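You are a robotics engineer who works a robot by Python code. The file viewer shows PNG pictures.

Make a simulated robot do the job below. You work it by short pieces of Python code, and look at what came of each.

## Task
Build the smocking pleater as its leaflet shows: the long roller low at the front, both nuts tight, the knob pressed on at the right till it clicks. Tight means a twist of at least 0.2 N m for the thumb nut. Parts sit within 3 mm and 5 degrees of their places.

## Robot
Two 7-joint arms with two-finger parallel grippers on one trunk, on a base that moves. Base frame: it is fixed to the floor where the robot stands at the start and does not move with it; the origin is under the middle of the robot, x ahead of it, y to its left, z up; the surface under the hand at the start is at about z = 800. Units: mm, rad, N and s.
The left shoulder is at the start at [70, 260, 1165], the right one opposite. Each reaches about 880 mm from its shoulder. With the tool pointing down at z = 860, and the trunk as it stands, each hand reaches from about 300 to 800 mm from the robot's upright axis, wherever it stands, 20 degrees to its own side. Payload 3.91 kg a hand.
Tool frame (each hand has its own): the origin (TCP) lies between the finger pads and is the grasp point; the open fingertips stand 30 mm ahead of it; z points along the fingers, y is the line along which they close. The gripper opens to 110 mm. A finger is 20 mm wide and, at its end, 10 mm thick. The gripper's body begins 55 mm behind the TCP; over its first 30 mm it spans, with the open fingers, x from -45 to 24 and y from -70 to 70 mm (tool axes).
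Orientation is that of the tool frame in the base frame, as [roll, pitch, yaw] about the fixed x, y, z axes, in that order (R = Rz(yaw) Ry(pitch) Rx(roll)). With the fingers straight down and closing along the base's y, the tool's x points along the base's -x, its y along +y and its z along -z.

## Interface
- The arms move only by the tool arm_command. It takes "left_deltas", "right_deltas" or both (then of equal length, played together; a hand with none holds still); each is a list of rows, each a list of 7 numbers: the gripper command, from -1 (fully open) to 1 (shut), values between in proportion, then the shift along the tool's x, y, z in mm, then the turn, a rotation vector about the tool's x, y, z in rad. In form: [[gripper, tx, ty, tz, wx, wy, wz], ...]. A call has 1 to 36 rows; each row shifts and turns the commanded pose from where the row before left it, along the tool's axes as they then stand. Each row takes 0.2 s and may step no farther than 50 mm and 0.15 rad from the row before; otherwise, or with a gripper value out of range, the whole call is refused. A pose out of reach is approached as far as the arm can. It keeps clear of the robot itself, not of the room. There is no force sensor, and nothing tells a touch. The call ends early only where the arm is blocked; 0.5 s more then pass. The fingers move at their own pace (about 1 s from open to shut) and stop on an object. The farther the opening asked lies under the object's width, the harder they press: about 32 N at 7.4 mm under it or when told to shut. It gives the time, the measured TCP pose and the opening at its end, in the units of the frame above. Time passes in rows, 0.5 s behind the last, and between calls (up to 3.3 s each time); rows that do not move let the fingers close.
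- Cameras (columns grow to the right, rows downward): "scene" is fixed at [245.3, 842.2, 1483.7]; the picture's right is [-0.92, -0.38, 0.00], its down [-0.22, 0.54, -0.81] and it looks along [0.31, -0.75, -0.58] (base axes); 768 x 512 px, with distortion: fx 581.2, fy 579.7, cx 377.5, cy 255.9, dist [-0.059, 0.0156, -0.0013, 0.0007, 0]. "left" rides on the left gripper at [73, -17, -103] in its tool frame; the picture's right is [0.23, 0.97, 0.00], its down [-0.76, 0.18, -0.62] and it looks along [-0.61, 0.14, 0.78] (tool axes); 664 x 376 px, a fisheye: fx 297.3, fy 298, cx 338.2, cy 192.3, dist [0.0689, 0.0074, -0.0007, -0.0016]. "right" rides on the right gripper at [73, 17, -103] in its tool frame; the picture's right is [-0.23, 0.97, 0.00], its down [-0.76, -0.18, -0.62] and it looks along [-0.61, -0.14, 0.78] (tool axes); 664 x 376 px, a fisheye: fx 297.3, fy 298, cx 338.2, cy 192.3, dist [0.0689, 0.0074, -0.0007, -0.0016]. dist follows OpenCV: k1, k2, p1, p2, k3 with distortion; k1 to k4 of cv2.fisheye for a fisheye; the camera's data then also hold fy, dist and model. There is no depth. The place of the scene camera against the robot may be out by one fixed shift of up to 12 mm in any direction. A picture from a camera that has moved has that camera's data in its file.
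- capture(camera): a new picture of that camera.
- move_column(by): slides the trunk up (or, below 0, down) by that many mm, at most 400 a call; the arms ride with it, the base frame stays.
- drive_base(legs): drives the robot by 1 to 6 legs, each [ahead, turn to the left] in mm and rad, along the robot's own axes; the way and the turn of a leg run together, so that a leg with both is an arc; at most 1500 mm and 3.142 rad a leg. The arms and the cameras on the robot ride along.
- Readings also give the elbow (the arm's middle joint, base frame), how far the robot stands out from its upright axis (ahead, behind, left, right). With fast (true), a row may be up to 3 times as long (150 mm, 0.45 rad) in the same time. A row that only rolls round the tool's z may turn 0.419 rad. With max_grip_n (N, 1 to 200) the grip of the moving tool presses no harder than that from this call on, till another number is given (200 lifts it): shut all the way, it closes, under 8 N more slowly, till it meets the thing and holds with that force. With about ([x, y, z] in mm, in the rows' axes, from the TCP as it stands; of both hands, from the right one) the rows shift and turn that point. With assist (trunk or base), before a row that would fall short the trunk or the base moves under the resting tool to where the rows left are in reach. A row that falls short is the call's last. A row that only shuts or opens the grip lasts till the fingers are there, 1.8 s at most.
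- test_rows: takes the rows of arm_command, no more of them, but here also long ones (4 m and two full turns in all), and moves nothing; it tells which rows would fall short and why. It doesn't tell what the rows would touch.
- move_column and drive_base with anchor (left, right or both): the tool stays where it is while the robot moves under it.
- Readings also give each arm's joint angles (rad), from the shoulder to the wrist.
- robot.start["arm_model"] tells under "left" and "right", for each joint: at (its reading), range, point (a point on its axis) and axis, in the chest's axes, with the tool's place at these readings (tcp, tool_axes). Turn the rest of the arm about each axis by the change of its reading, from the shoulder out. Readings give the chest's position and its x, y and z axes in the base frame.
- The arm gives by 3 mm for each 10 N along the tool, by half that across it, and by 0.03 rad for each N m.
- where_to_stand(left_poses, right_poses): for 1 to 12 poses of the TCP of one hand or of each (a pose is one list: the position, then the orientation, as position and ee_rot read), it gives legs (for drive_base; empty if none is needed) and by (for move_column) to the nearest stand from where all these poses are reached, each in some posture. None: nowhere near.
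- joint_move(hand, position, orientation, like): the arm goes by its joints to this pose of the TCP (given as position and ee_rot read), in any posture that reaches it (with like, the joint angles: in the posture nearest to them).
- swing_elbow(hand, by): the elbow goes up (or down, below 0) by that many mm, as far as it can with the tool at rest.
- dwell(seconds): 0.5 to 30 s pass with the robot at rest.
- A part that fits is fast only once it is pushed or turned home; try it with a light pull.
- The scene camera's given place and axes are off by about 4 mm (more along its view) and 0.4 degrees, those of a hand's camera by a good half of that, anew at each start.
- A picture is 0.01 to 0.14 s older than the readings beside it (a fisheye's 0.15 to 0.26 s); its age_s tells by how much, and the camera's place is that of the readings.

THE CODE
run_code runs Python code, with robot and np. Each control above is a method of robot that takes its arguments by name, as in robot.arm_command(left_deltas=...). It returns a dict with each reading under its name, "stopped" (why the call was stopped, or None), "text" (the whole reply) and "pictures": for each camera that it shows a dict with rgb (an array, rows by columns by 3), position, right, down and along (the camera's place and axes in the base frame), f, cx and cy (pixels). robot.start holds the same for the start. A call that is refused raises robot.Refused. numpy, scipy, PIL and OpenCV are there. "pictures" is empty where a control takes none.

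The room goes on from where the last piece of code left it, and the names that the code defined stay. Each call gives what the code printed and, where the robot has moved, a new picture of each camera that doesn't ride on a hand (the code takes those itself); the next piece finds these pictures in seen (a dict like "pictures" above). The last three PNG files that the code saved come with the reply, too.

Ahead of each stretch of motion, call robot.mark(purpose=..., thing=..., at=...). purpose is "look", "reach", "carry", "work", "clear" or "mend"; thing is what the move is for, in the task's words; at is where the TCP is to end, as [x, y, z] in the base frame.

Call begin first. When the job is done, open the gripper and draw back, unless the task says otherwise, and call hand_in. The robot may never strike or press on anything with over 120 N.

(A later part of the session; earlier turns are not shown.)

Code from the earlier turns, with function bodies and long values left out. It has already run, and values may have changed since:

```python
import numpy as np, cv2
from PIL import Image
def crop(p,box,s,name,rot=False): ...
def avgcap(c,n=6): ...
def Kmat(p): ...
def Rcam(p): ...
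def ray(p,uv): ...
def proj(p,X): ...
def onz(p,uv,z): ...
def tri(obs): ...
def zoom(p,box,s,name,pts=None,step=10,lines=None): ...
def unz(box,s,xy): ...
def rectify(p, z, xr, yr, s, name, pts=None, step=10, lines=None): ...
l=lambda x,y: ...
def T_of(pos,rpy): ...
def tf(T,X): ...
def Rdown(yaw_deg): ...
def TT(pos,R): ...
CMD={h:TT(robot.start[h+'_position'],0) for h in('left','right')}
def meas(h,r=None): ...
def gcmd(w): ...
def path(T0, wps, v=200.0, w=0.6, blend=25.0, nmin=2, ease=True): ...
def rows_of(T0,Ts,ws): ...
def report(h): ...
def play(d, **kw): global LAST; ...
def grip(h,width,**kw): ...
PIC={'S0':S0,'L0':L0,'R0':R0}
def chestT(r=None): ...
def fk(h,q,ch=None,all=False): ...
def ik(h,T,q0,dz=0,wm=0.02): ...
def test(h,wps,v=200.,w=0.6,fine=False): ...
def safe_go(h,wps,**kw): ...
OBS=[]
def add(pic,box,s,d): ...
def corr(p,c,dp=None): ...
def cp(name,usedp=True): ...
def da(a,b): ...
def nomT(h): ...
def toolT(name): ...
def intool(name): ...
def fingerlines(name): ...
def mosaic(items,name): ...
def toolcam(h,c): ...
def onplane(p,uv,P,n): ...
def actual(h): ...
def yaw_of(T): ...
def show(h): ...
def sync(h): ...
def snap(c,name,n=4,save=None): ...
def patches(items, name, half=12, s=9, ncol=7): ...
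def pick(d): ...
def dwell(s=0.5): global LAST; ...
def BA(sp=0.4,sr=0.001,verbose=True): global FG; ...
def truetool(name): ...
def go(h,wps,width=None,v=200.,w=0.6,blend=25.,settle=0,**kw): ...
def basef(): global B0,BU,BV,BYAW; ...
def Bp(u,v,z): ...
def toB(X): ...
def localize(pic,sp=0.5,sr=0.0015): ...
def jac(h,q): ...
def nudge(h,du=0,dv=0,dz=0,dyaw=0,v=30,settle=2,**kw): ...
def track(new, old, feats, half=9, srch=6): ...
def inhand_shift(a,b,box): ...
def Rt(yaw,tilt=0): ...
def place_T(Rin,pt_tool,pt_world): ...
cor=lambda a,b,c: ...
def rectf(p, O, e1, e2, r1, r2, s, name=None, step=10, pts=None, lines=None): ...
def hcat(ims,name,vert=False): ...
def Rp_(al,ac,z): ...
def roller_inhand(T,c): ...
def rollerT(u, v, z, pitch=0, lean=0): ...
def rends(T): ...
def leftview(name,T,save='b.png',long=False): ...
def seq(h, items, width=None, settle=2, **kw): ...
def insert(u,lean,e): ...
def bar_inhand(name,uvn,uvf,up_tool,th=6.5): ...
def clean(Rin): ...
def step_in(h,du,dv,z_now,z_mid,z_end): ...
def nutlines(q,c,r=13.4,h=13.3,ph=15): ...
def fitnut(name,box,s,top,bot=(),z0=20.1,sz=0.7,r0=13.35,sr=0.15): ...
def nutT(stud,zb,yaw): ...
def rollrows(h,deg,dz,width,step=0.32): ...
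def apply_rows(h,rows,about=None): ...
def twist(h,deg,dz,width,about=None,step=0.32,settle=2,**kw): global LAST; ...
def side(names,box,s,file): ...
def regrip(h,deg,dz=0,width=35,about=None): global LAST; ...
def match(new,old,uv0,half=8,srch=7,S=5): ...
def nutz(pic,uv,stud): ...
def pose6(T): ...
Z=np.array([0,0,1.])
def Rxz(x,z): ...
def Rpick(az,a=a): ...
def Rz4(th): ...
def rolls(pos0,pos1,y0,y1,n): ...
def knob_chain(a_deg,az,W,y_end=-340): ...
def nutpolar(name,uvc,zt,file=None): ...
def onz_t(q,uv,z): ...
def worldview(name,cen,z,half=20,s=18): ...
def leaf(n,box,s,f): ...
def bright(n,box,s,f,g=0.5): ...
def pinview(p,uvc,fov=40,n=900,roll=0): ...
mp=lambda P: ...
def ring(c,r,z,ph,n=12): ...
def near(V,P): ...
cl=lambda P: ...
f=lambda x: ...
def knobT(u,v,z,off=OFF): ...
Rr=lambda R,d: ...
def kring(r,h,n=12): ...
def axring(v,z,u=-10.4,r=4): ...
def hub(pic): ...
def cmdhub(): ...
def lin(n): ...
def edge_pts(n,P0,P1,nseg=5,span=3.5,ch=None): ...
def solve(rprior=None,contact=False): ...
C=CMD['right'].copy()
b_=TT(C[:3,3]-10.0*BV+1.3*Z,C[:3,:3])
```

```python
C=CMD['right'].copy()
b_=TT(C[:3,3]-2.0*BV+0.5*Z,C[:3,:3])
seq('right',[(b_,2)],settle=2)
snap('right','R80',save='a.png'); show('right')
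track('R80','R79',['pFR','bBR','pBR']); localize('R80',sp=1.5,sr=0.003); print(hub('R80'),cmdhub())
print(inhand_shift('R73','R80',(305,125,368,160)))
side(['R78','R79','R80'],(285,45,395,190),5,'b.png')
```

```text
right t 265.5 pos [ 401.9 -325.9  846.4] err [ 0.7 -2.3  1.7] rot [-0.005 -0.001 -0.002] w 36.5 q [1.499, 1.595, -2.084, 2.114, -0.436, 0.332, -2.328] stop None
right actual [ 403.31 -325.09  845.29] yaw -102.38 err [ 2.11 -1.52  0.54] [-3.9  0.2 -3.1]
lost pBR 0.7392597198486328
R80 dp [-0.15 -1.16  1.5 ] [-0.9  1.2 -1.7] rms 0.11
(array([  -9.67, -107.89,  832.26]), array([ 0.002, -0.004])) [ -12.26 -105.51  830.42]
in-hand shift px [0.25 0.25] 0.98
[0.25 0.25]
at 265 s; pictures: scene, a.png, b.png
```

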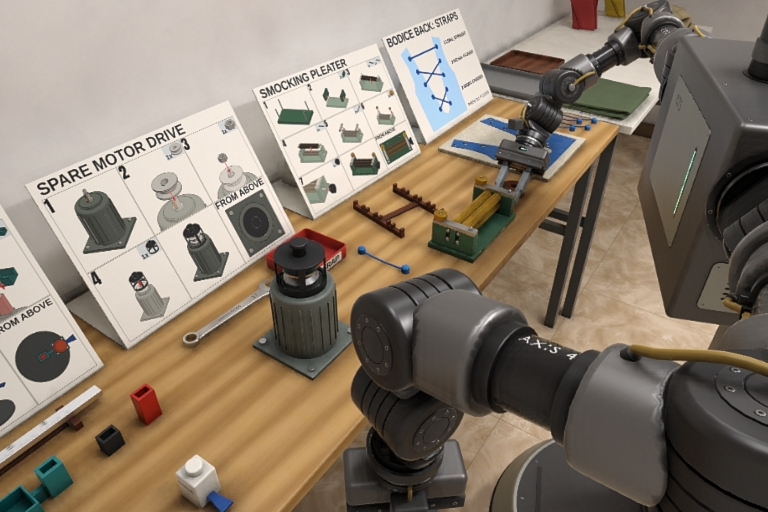

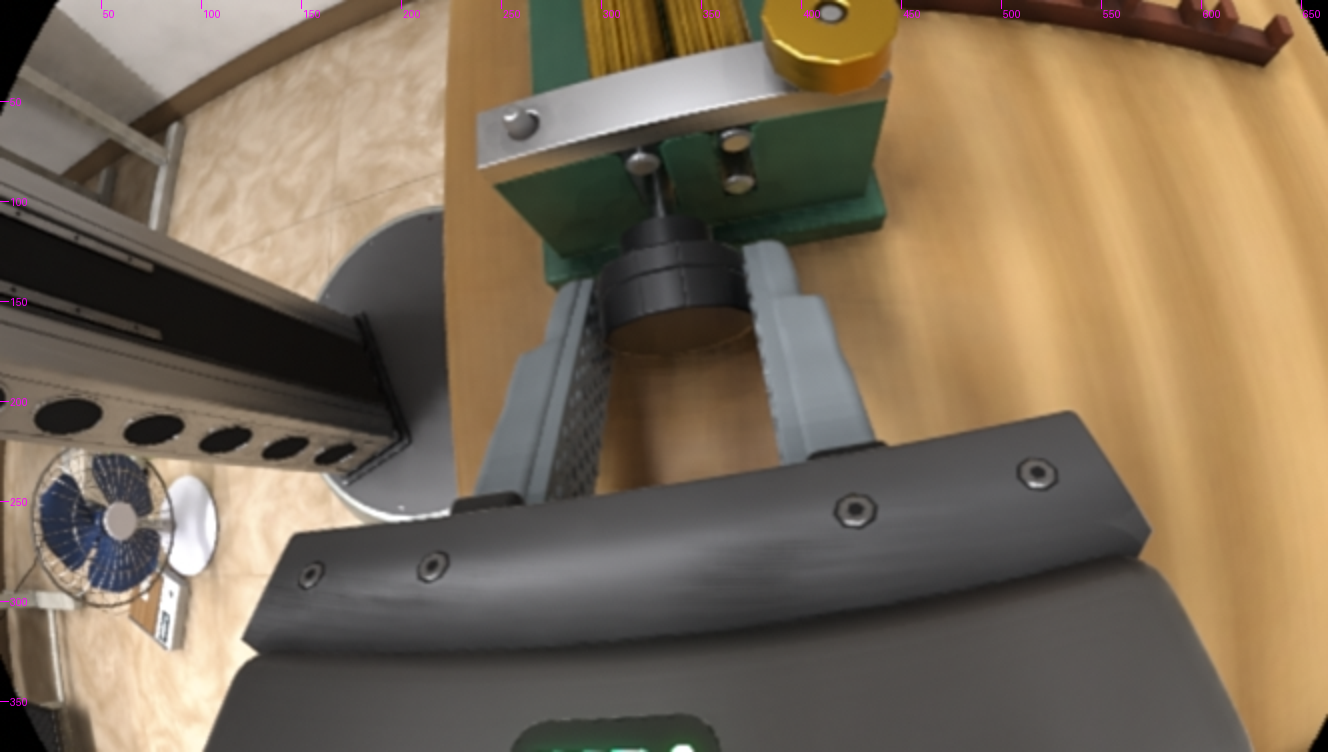

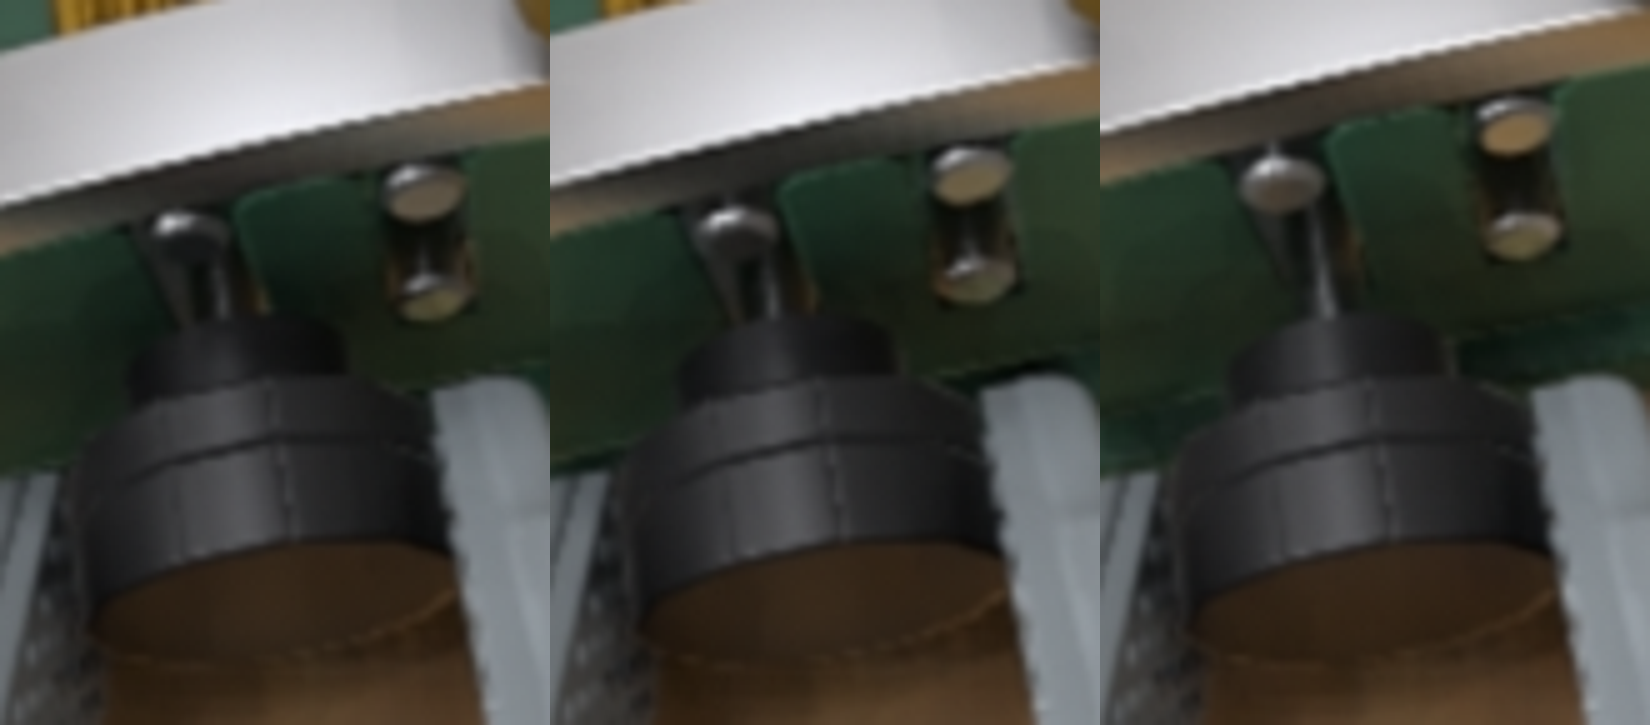

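```python
C=CMD['right'].copy()
b_=TT(C[:3,3]-15.0*BV-0.6*Z,C[:3,:3])
robot.mark(purpose='mend',thing='knob',at=[float(x) for x in b_[:3,3]])
seq('right',[(b_,4)],settle=2)
snap('right','R81',save='a.png'); show('right')
track('R81','R73',['pFR','bBR','bFR']); localize('R81',sp=1.5,sr=0.003); print(hub('R81'),cmdhub())
print(inhand_shift('R73','R81',(305,125,368,160)))
side(['R73','R81'],(285,35,395,190),6,'b.png')
```

```text
right t 266.7 pos [ 399.9 -341.2  845.7] err [ 1.9 -3.   1.6] rot [-0.005 -0.001  0.002] w 36.5 q [1.496, 1.621, -2.073, 2.089, -0.461, 0.372, -2.36] stop None
right actual [ 400.37 -338.33  845.58] yaw -102.2 err [ 2.38 -0.11  1.43] [-4.  -0.2 -0.5]
R81 dp [ 0.39 -0.8   1.1 ] [ 0.5  0.  -1.2] rms 0.15
(array([  -9.25, -120.77,  832.24]), array([-0.001, -0.003])) [ -12.26 -120.51  829.82]
in-hand shift px [0.   0.25] 1.0
[0.   0.25]
at 267 s; pictures: scene, a.png, b.png
```

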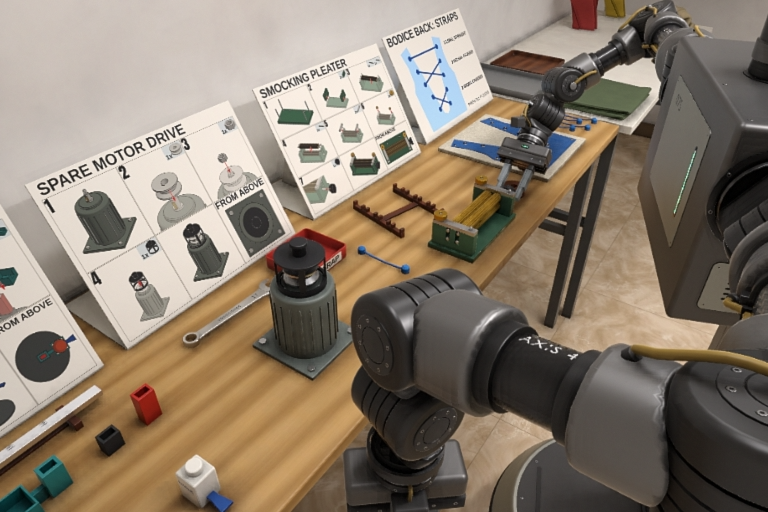

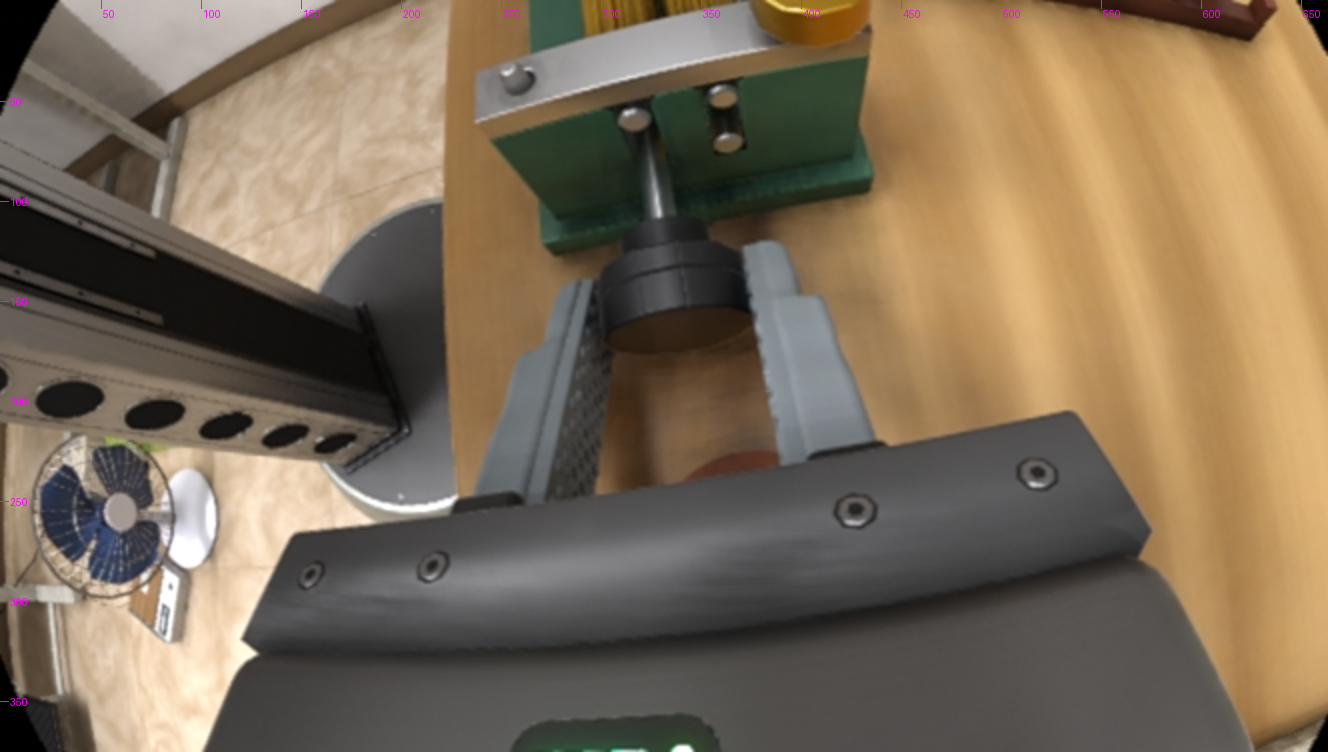

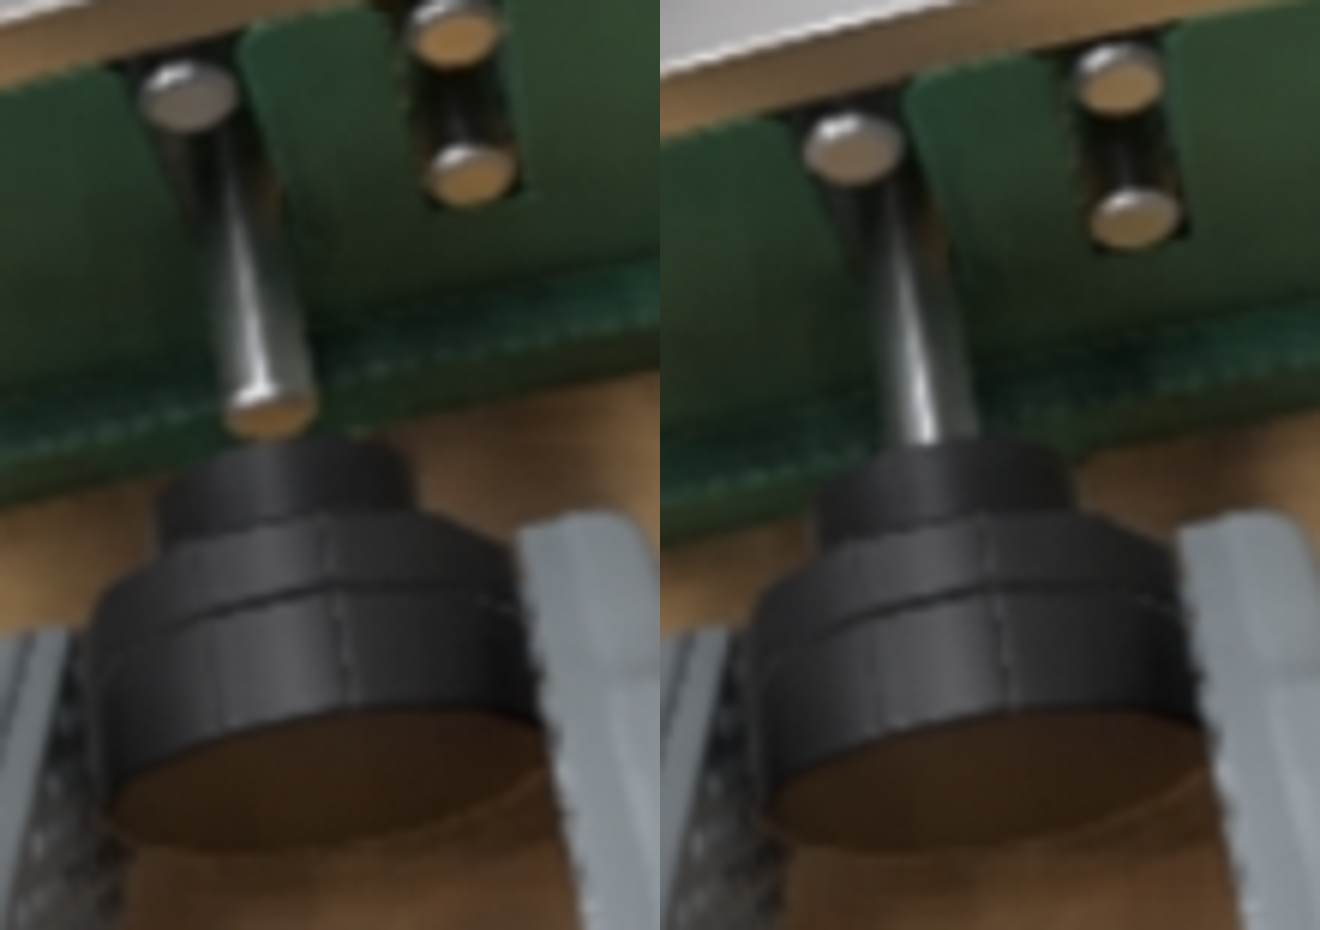

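```python
C=CMD['right'].copy()
a_=TT(C[:3,3]-0.35*BU+1.5*BV-0.5*Z,C[:3,:3]); b_=TT(a_[:3,3]+7*BV,C[:3,:3])
robot.mark(purpose='work',thing='knob',at=[float(x) for x in b_[:3,3]+12*BV])
seq('right',[(a_,1),(b_,4)],settle=1)
snap('right','R82',save='a.png'); show('right')
track('R82','R76',['pFR','bBR','bFR']); localize('R82',sp=1.5,sr=0.003); print(hub('R82'),cmdhub())
print(inhand_shift('R73','R82',(305,125,368,160)))
side(['R76','R82'],(285,45,395,190),6,'b.png')
```

```text
right t 268.1 pos [ 400.1 -331.8  845.2] err [ 0.6 -2.   1.6] rot [-0.005 -0.001  0.002] w 36.5 q [1.491, 1.606, -2.073, 2.101, -0.445, 0.351, -2.342] stop None
right actual [ 400.71 -330.39  845.38] yaw -102.17 err [ 1.24 -0.55  1.73] [-3.7 -1.2 -1. ]
R82 dp [ 0.95 -2.27  1.16] [-0.5  1.3 -2.5] rms 0.14
(array([  -9.78, -114.4 ,  832.05]), array([ 0.001, -0.003])) [ -12.61 -112.01  829.32]
in-hand shift px [0.   0.25] 0.99
[0.   0.25]
at 268 s; pictures: scene, a.png, b.png
```

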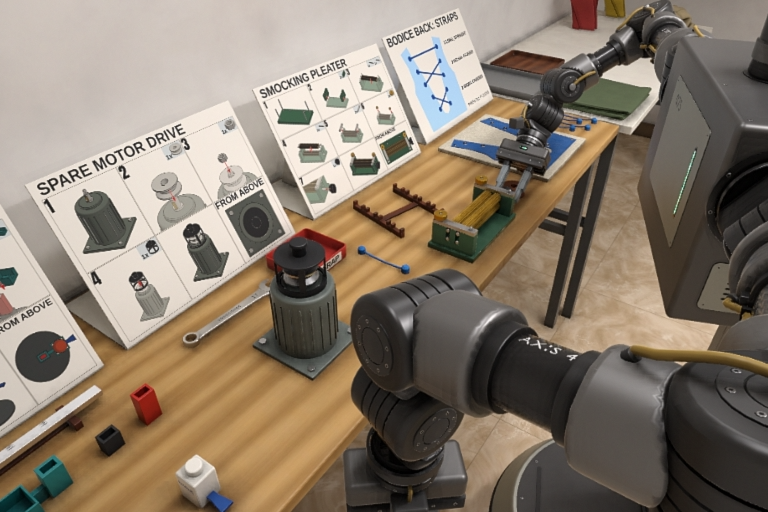

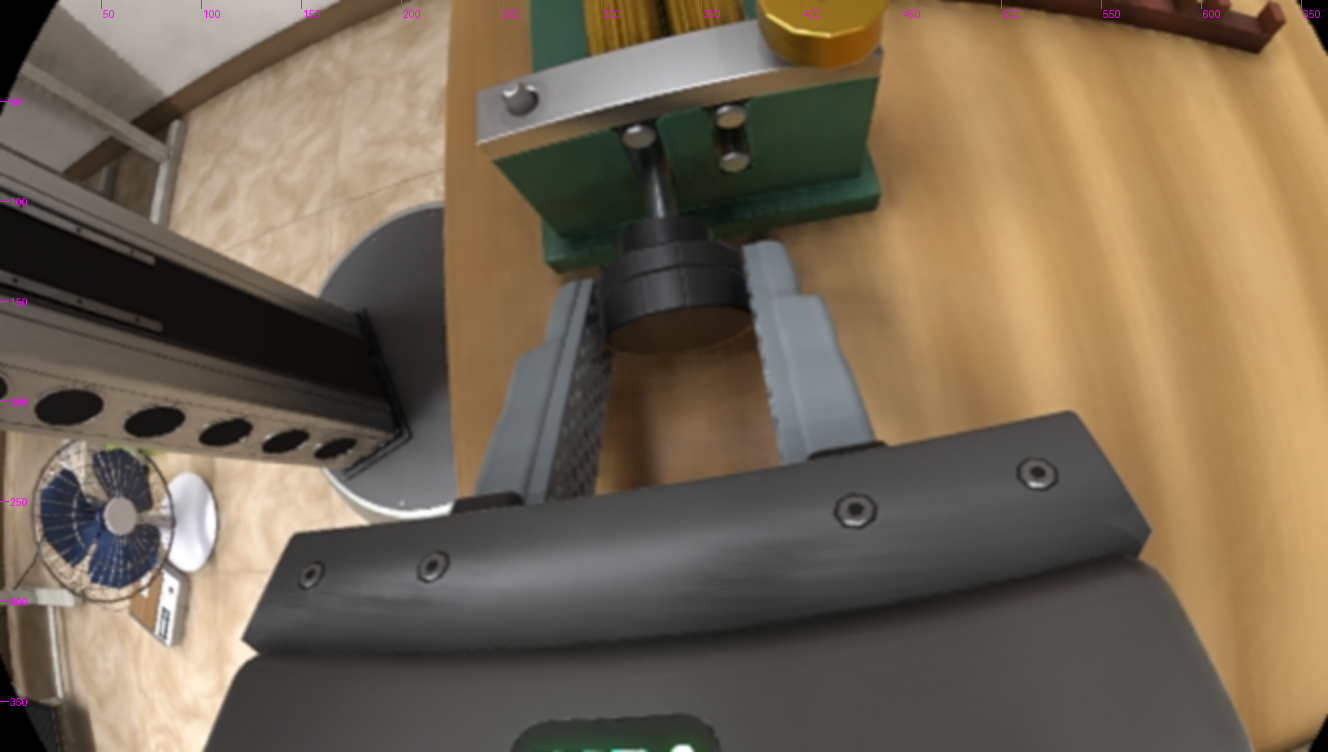

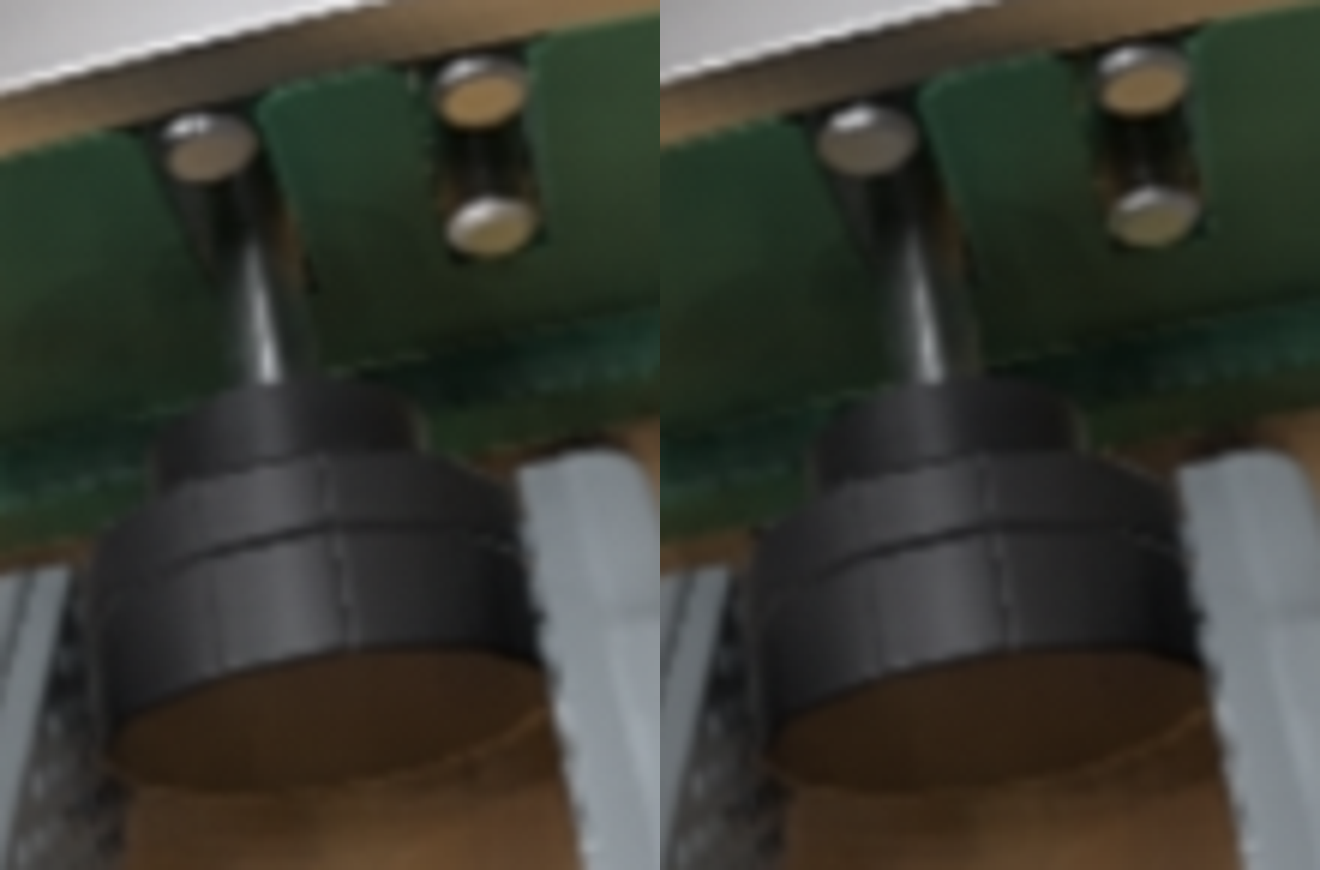

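```python
C=CMD['right'].copy()
a_=TT(C[:3,3]+0.3*BU+10*BV,C[:3,:3]); b_=TT(a_[:3,3]+11.2*BV-1.5*Z,C[:3,:3])
seq('right',[(a_,4),(b_,6)],settle=2)
snap('right','R83',save='a.png'); show('right')
track('R83','R78',['pFR','bBR','pBR']); localize('R83',sp=1.5,sr=0.003); print(hub('R83'),cmdhub())
print(inhand_shift('R73','R83',(305,125,368,160)))
side(['R78','R83'],(285,45,395,190),6,'b.png')
```

```text
right t 270.9 pos [ 403.4 -319.5  846. ] err [ -0.9 -10.3   3.9] rot [-0.005 -0.003 -0.005] w 36.5 q [1.48, 1.578, -2.068, 2.126, -0.424, 0.305, -2.309] stop None
right actual [ 405.85 -318.34  844.97] yaw -102.32 err [ 1.54 -9.14  2.82] [-3.6 -2.2 -4.7]
R83 dp [-1.71 -0.06  0.99] [-2.1 -0.1 -5.6] rms 0.63
(array([  -9.83, -100.08,  831.37]), array([ 0.007, -0.004])) [-12.31 -90.81 827.82]
in-hand shift px [0.25 0.25] 0.97
[0.25 0.25]
at 271 s; pictures: scene, a.png, b.png
```

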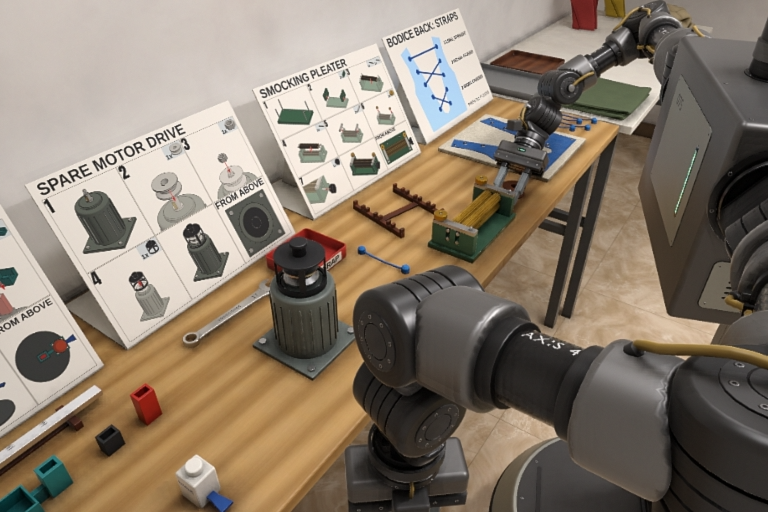

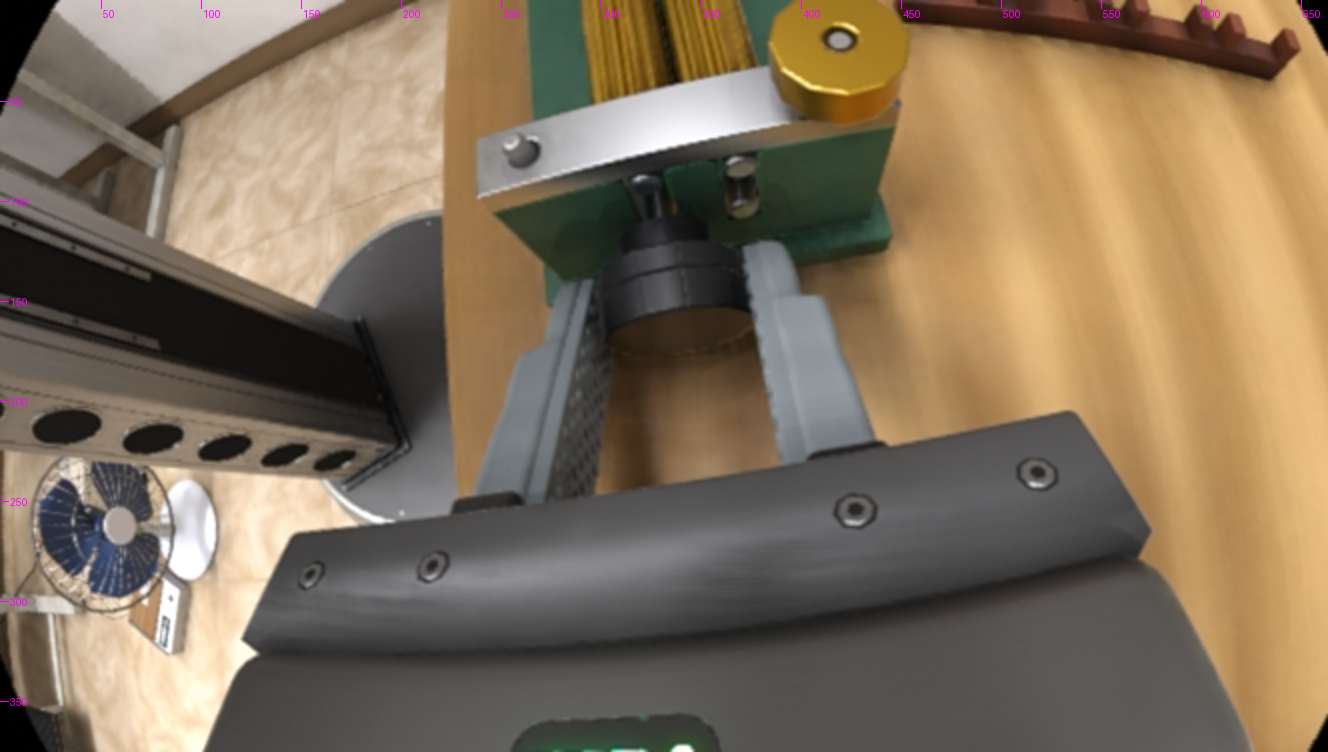

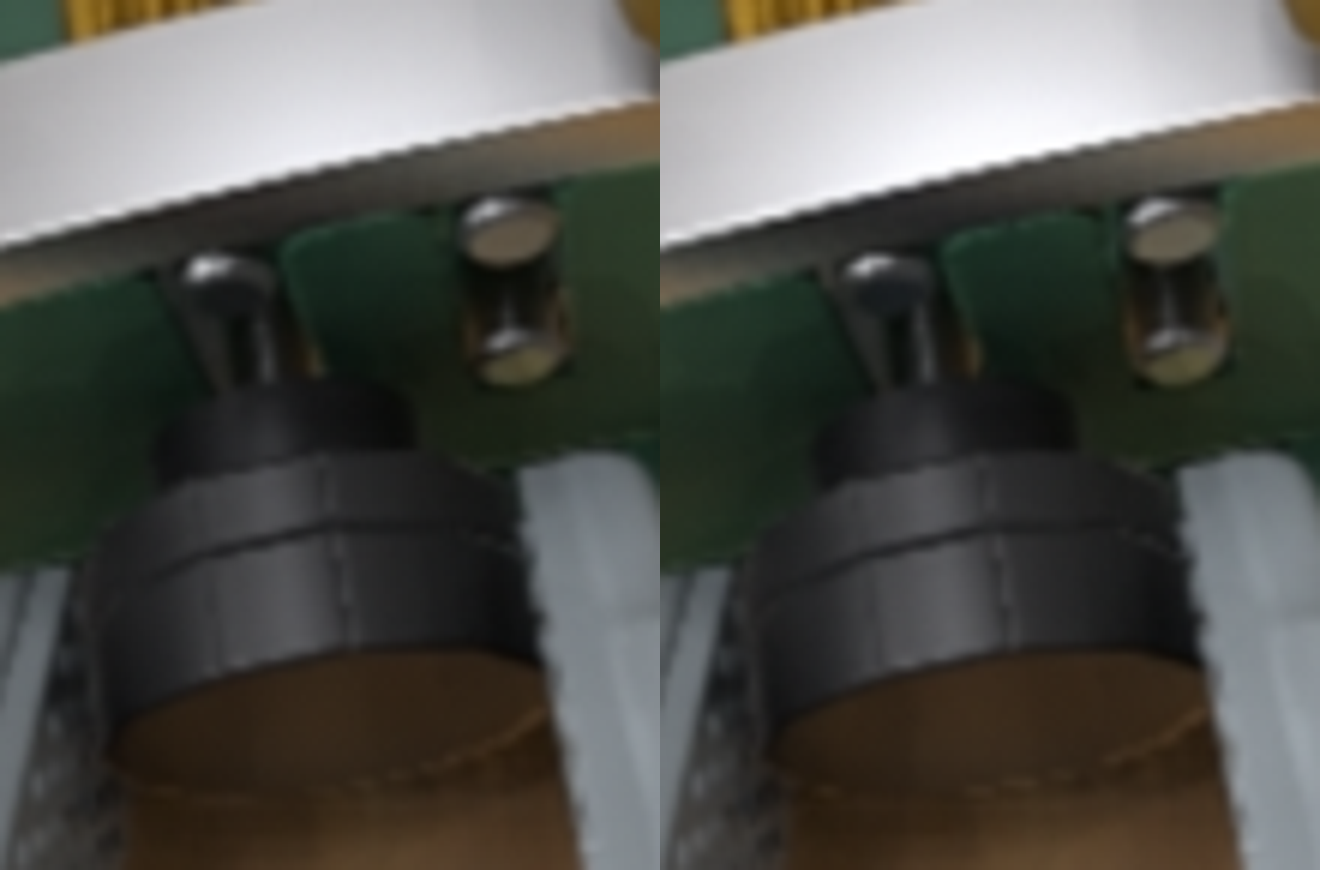

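```python
C=CMD['right'].copy()
a_=TT(C[:3,3]-9.5*BV+1.6*Z,C[:3,:3]); b_=TT(a_[:3,3]-2.8*BV+0.3*Z,C[:3,:3])
seq('right',[(a_,4),(b_,3)],settle=2)
snap('right','R84',save='a.png'); show('right')
track('R84','R79',['pFR','bBR','pBR']); localize('R84',sp=1.5,sr=0.003); print(hub('R84'),cmdhub())
print(inhand_shift('R73','R84',(305,125,368,160)))
side(['R83','R84','R79'],(285,45,395,190),5,'b.png')
```

```text
right t 272.8 pos [ 403.8 -320.9  846.3] err [2.1 0.3 2.3] rot [-0.004 -0.002 -0.004] w 36.5 q [1.475, 1.587, -2.063, 2.121, -0.428, 0.319, -2.32] stop None
right actual [ 404.78 -320.56  844.67] yaw -102.31 err [3.11 0.65 0.62] [-3.7 -1.7 -4. ]
R84 dp [-1.04  0.17  1.3 ] [-1.3 -0.4 -4.6] rms 0.55
(array([  -9.88, -102.01,  831.43]), array([ 0.006, -0.004])) [ -12.31 -103.11  829.72]
in-hand shift px [0.25 0.25] 0.97
[0.25 0.25]
at 273 s; pictures: scene, a.png, b.png
```

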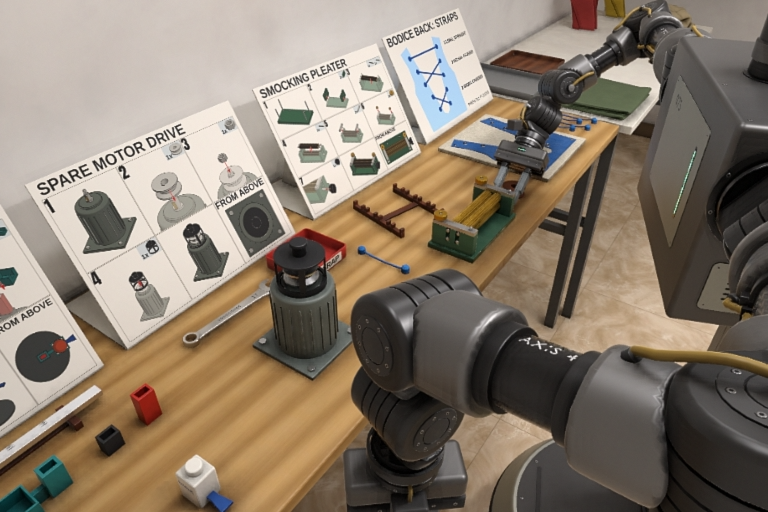

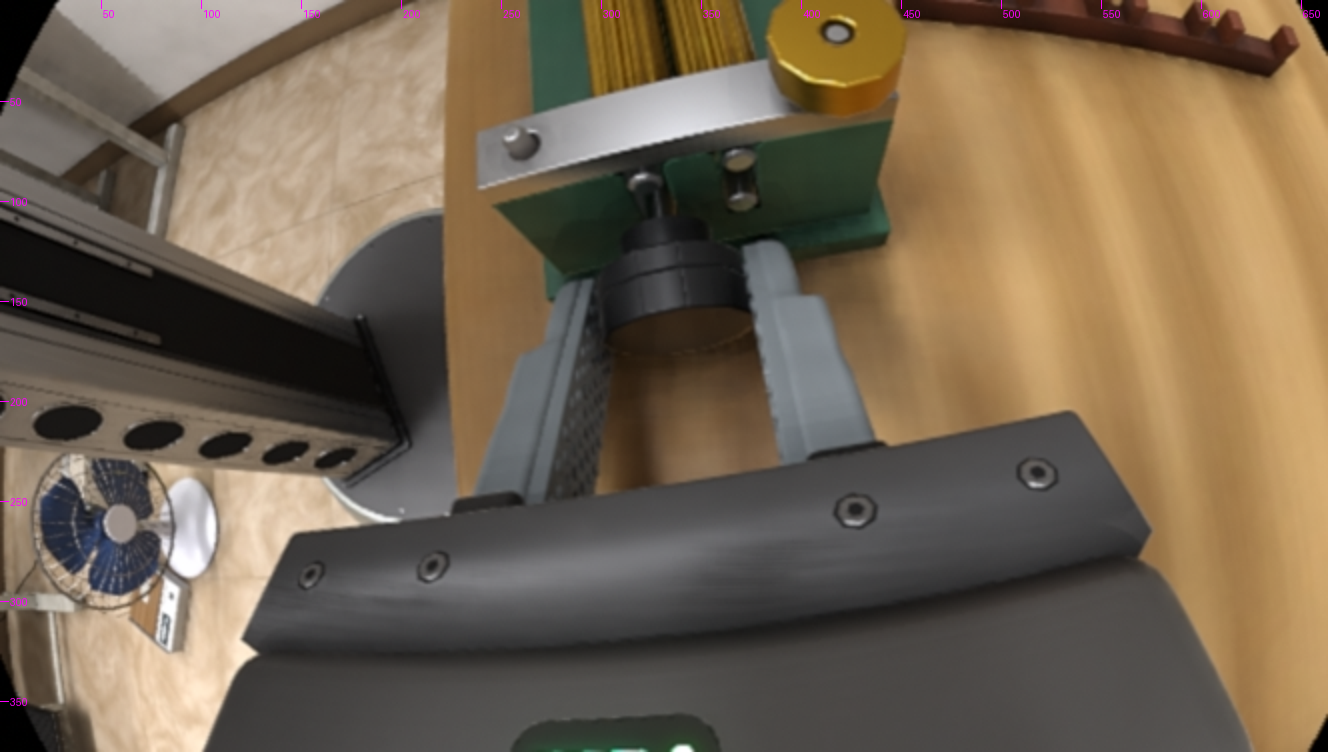

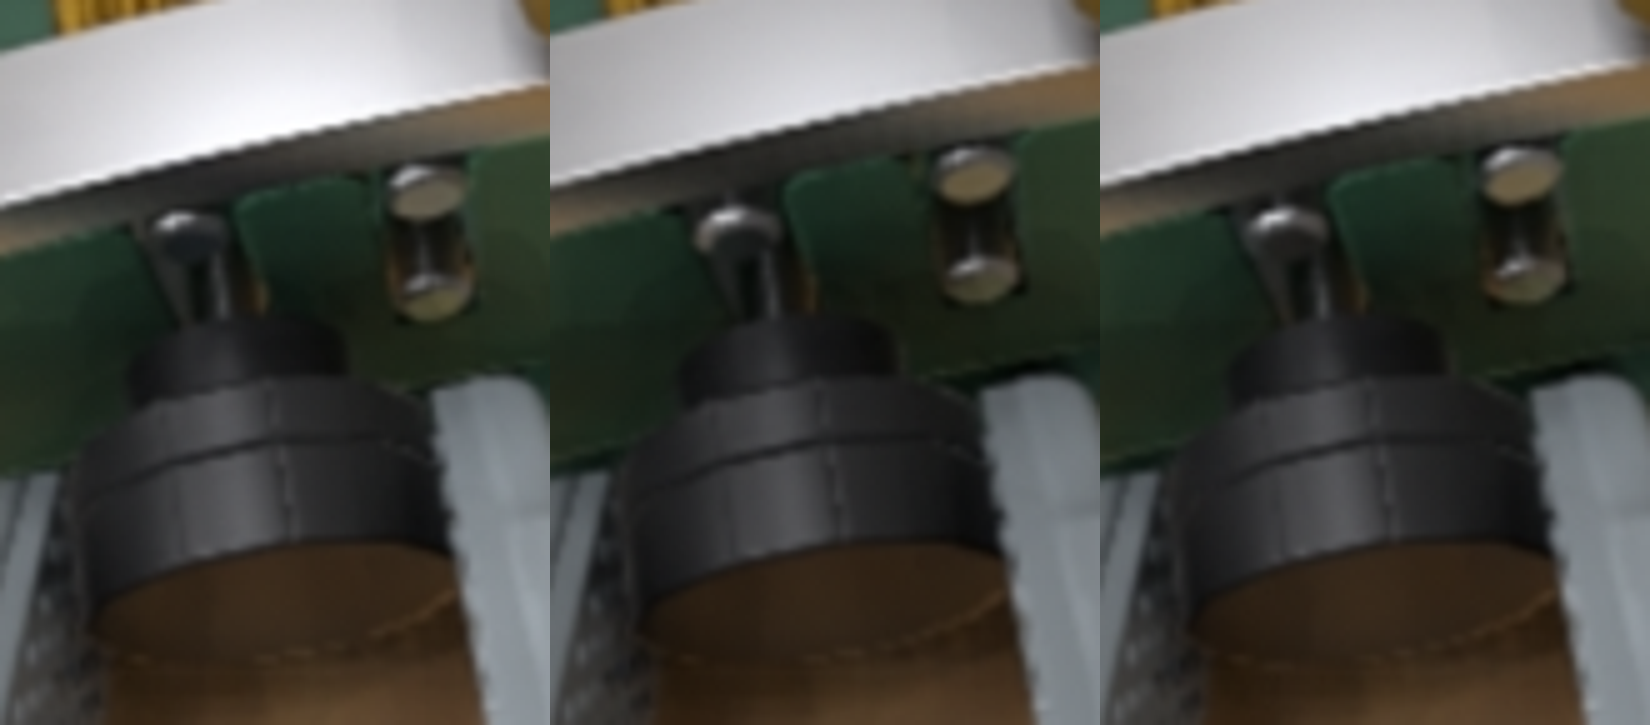

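```python
C=CMD['right'].copy()
a_=TT(C[:3,3]+3.2*BV,C[:3,:3])
seq('right',[(a_,3)],settle=1)
snap('right','R85'); track('R85','R84',['pFR','bBR','pBR']); localize('R85',sp=1.5,sr=0.003); print(hub('R85'),cmdhub())
C=CMD['right'].copy()
w1=TT(C[:3,3]-45*C[:3,2],C[:3,:3]); w2=TT(w1[:3,3]-45*BV+85*Z,C[:3,:3])
r=test('right',[w1,w2])
if 'every row' in r['text']:
    robot.mark(purpose='clear',thing='knob',at=[float(x) for x in w2[:3,3]])
    grip('right',54)
    go('right',[w1,w2],v=110,blend=25,settle=2)
snap('right','R86',save='a.png'); snap('scene','S86')
zoom(PIC['S86'],(410,150,550,275),8,'b.png')
```

```text
right t 273.8 pos [ 403.8 -320.9  846.3] err [ 1.4 -2.8  2.3] rot [-0.005 -0.003 -0.005] w 36.5 q [1.475, 1.585, -2.061, 2.122, -0.428, 0.316, -2.318] stop None
R85 dp [-1.01  0.01  1.29] [-0.8 -0.4 -4.2] rms 0.52
(array([  -9.87, -101.98,  831.42]), array([ 0.006, -0.004])) [-12.31 -99.91 829.72]
TEST every row is in reach
right t 274.6 pos [ 402.2 -320.5  845.7] err [-0.2 -2.4  1.7] rot [-0.004 -0.004  0.002] w 54.5 q [1.473, 1.581, -2.061, 2.121, -0.429, 0.319, -2.321] stop None
right t 276.9 pos [ 387.2 -396.3  959.7] err [ 1.8 -0.6  1.7] rot [-0.004 -0.004  0.002] w 54.5 q [1.677, 1.826, -1.717, 2.108, -0.953, 0.621, -2.325] stop None
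at 277 s; pictures: scene, a.png, b.png
```

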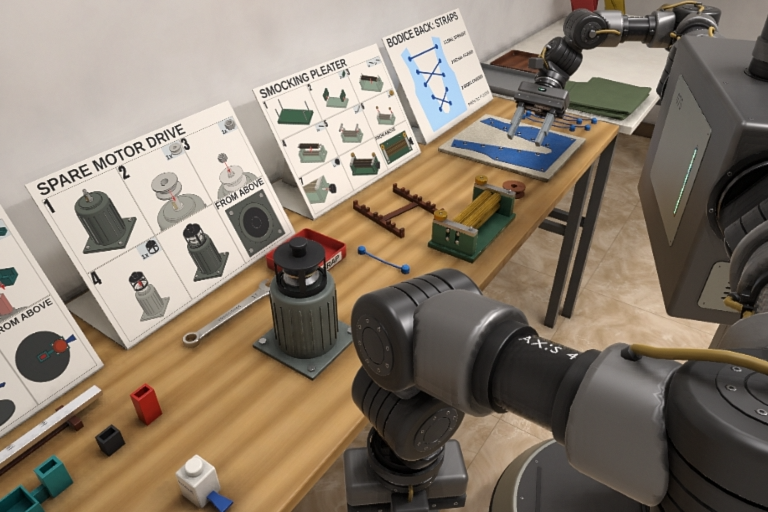

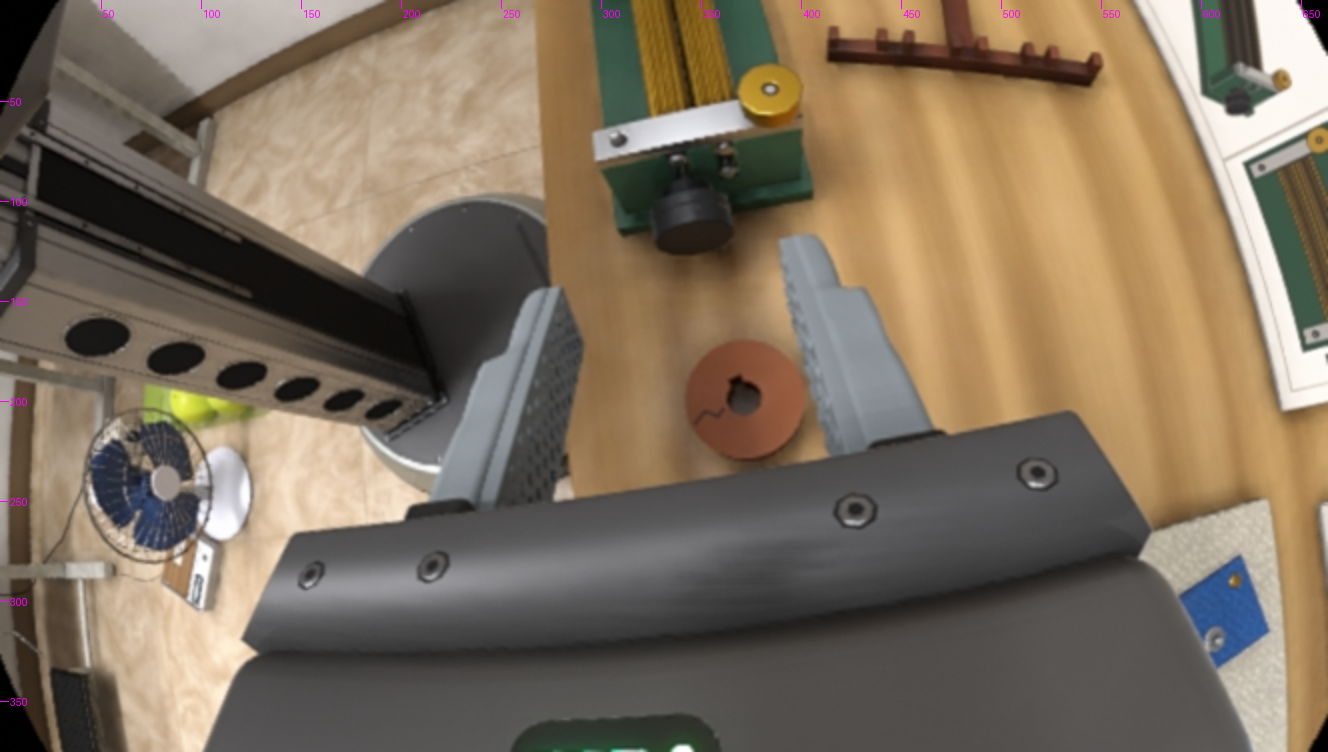

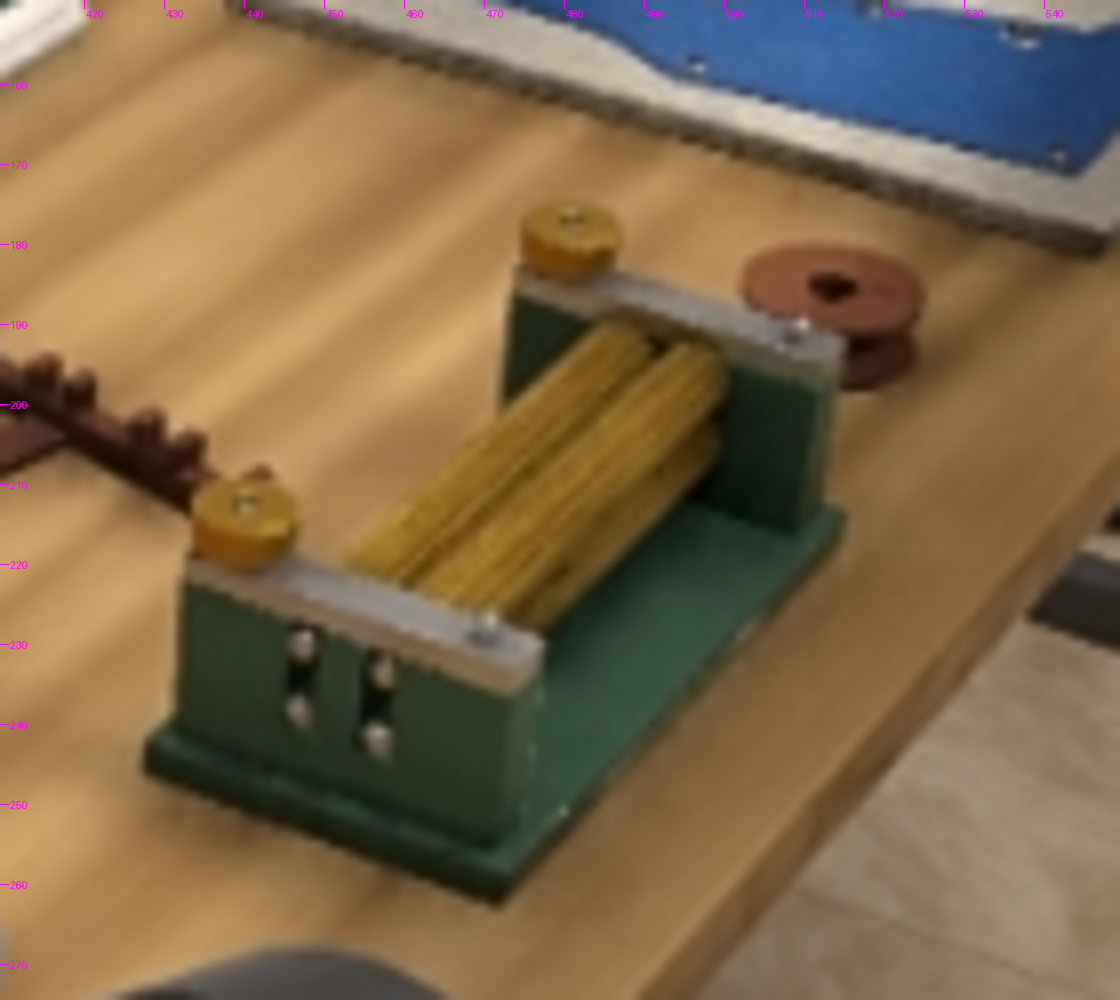

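```python
patches([('R86',k) for k in ['pFR','pBR','bBR','bFR','pul']],'c.png',half=14,s=9,ncol=5)
def kworld(v,r,h,n=12,ph=np.pi/12,u=-10.0,z=831.4):
    a=np.arange(n)*2*np.pi/n+ph; return np.array([Bp(u+r*np.cos(t),v-h,z+r*np.sin(t)) for t in a])
S0=robot.start['pictures']['scene']['rgb']
Image.fromarray(np.concatenate([S0,PIC['S86']['rgb']],1)).save('b.png')
pp=dict(PIC['R86']); pp['rgb']=np.clip(255*(pp['rgb']/255.)**.6,0,255).astype(np.uint8)
zoom(pp,(290,25,415,135),9,'a.png')
```

```text
at 277 s; pictures: c.png, b.png, a.png
```

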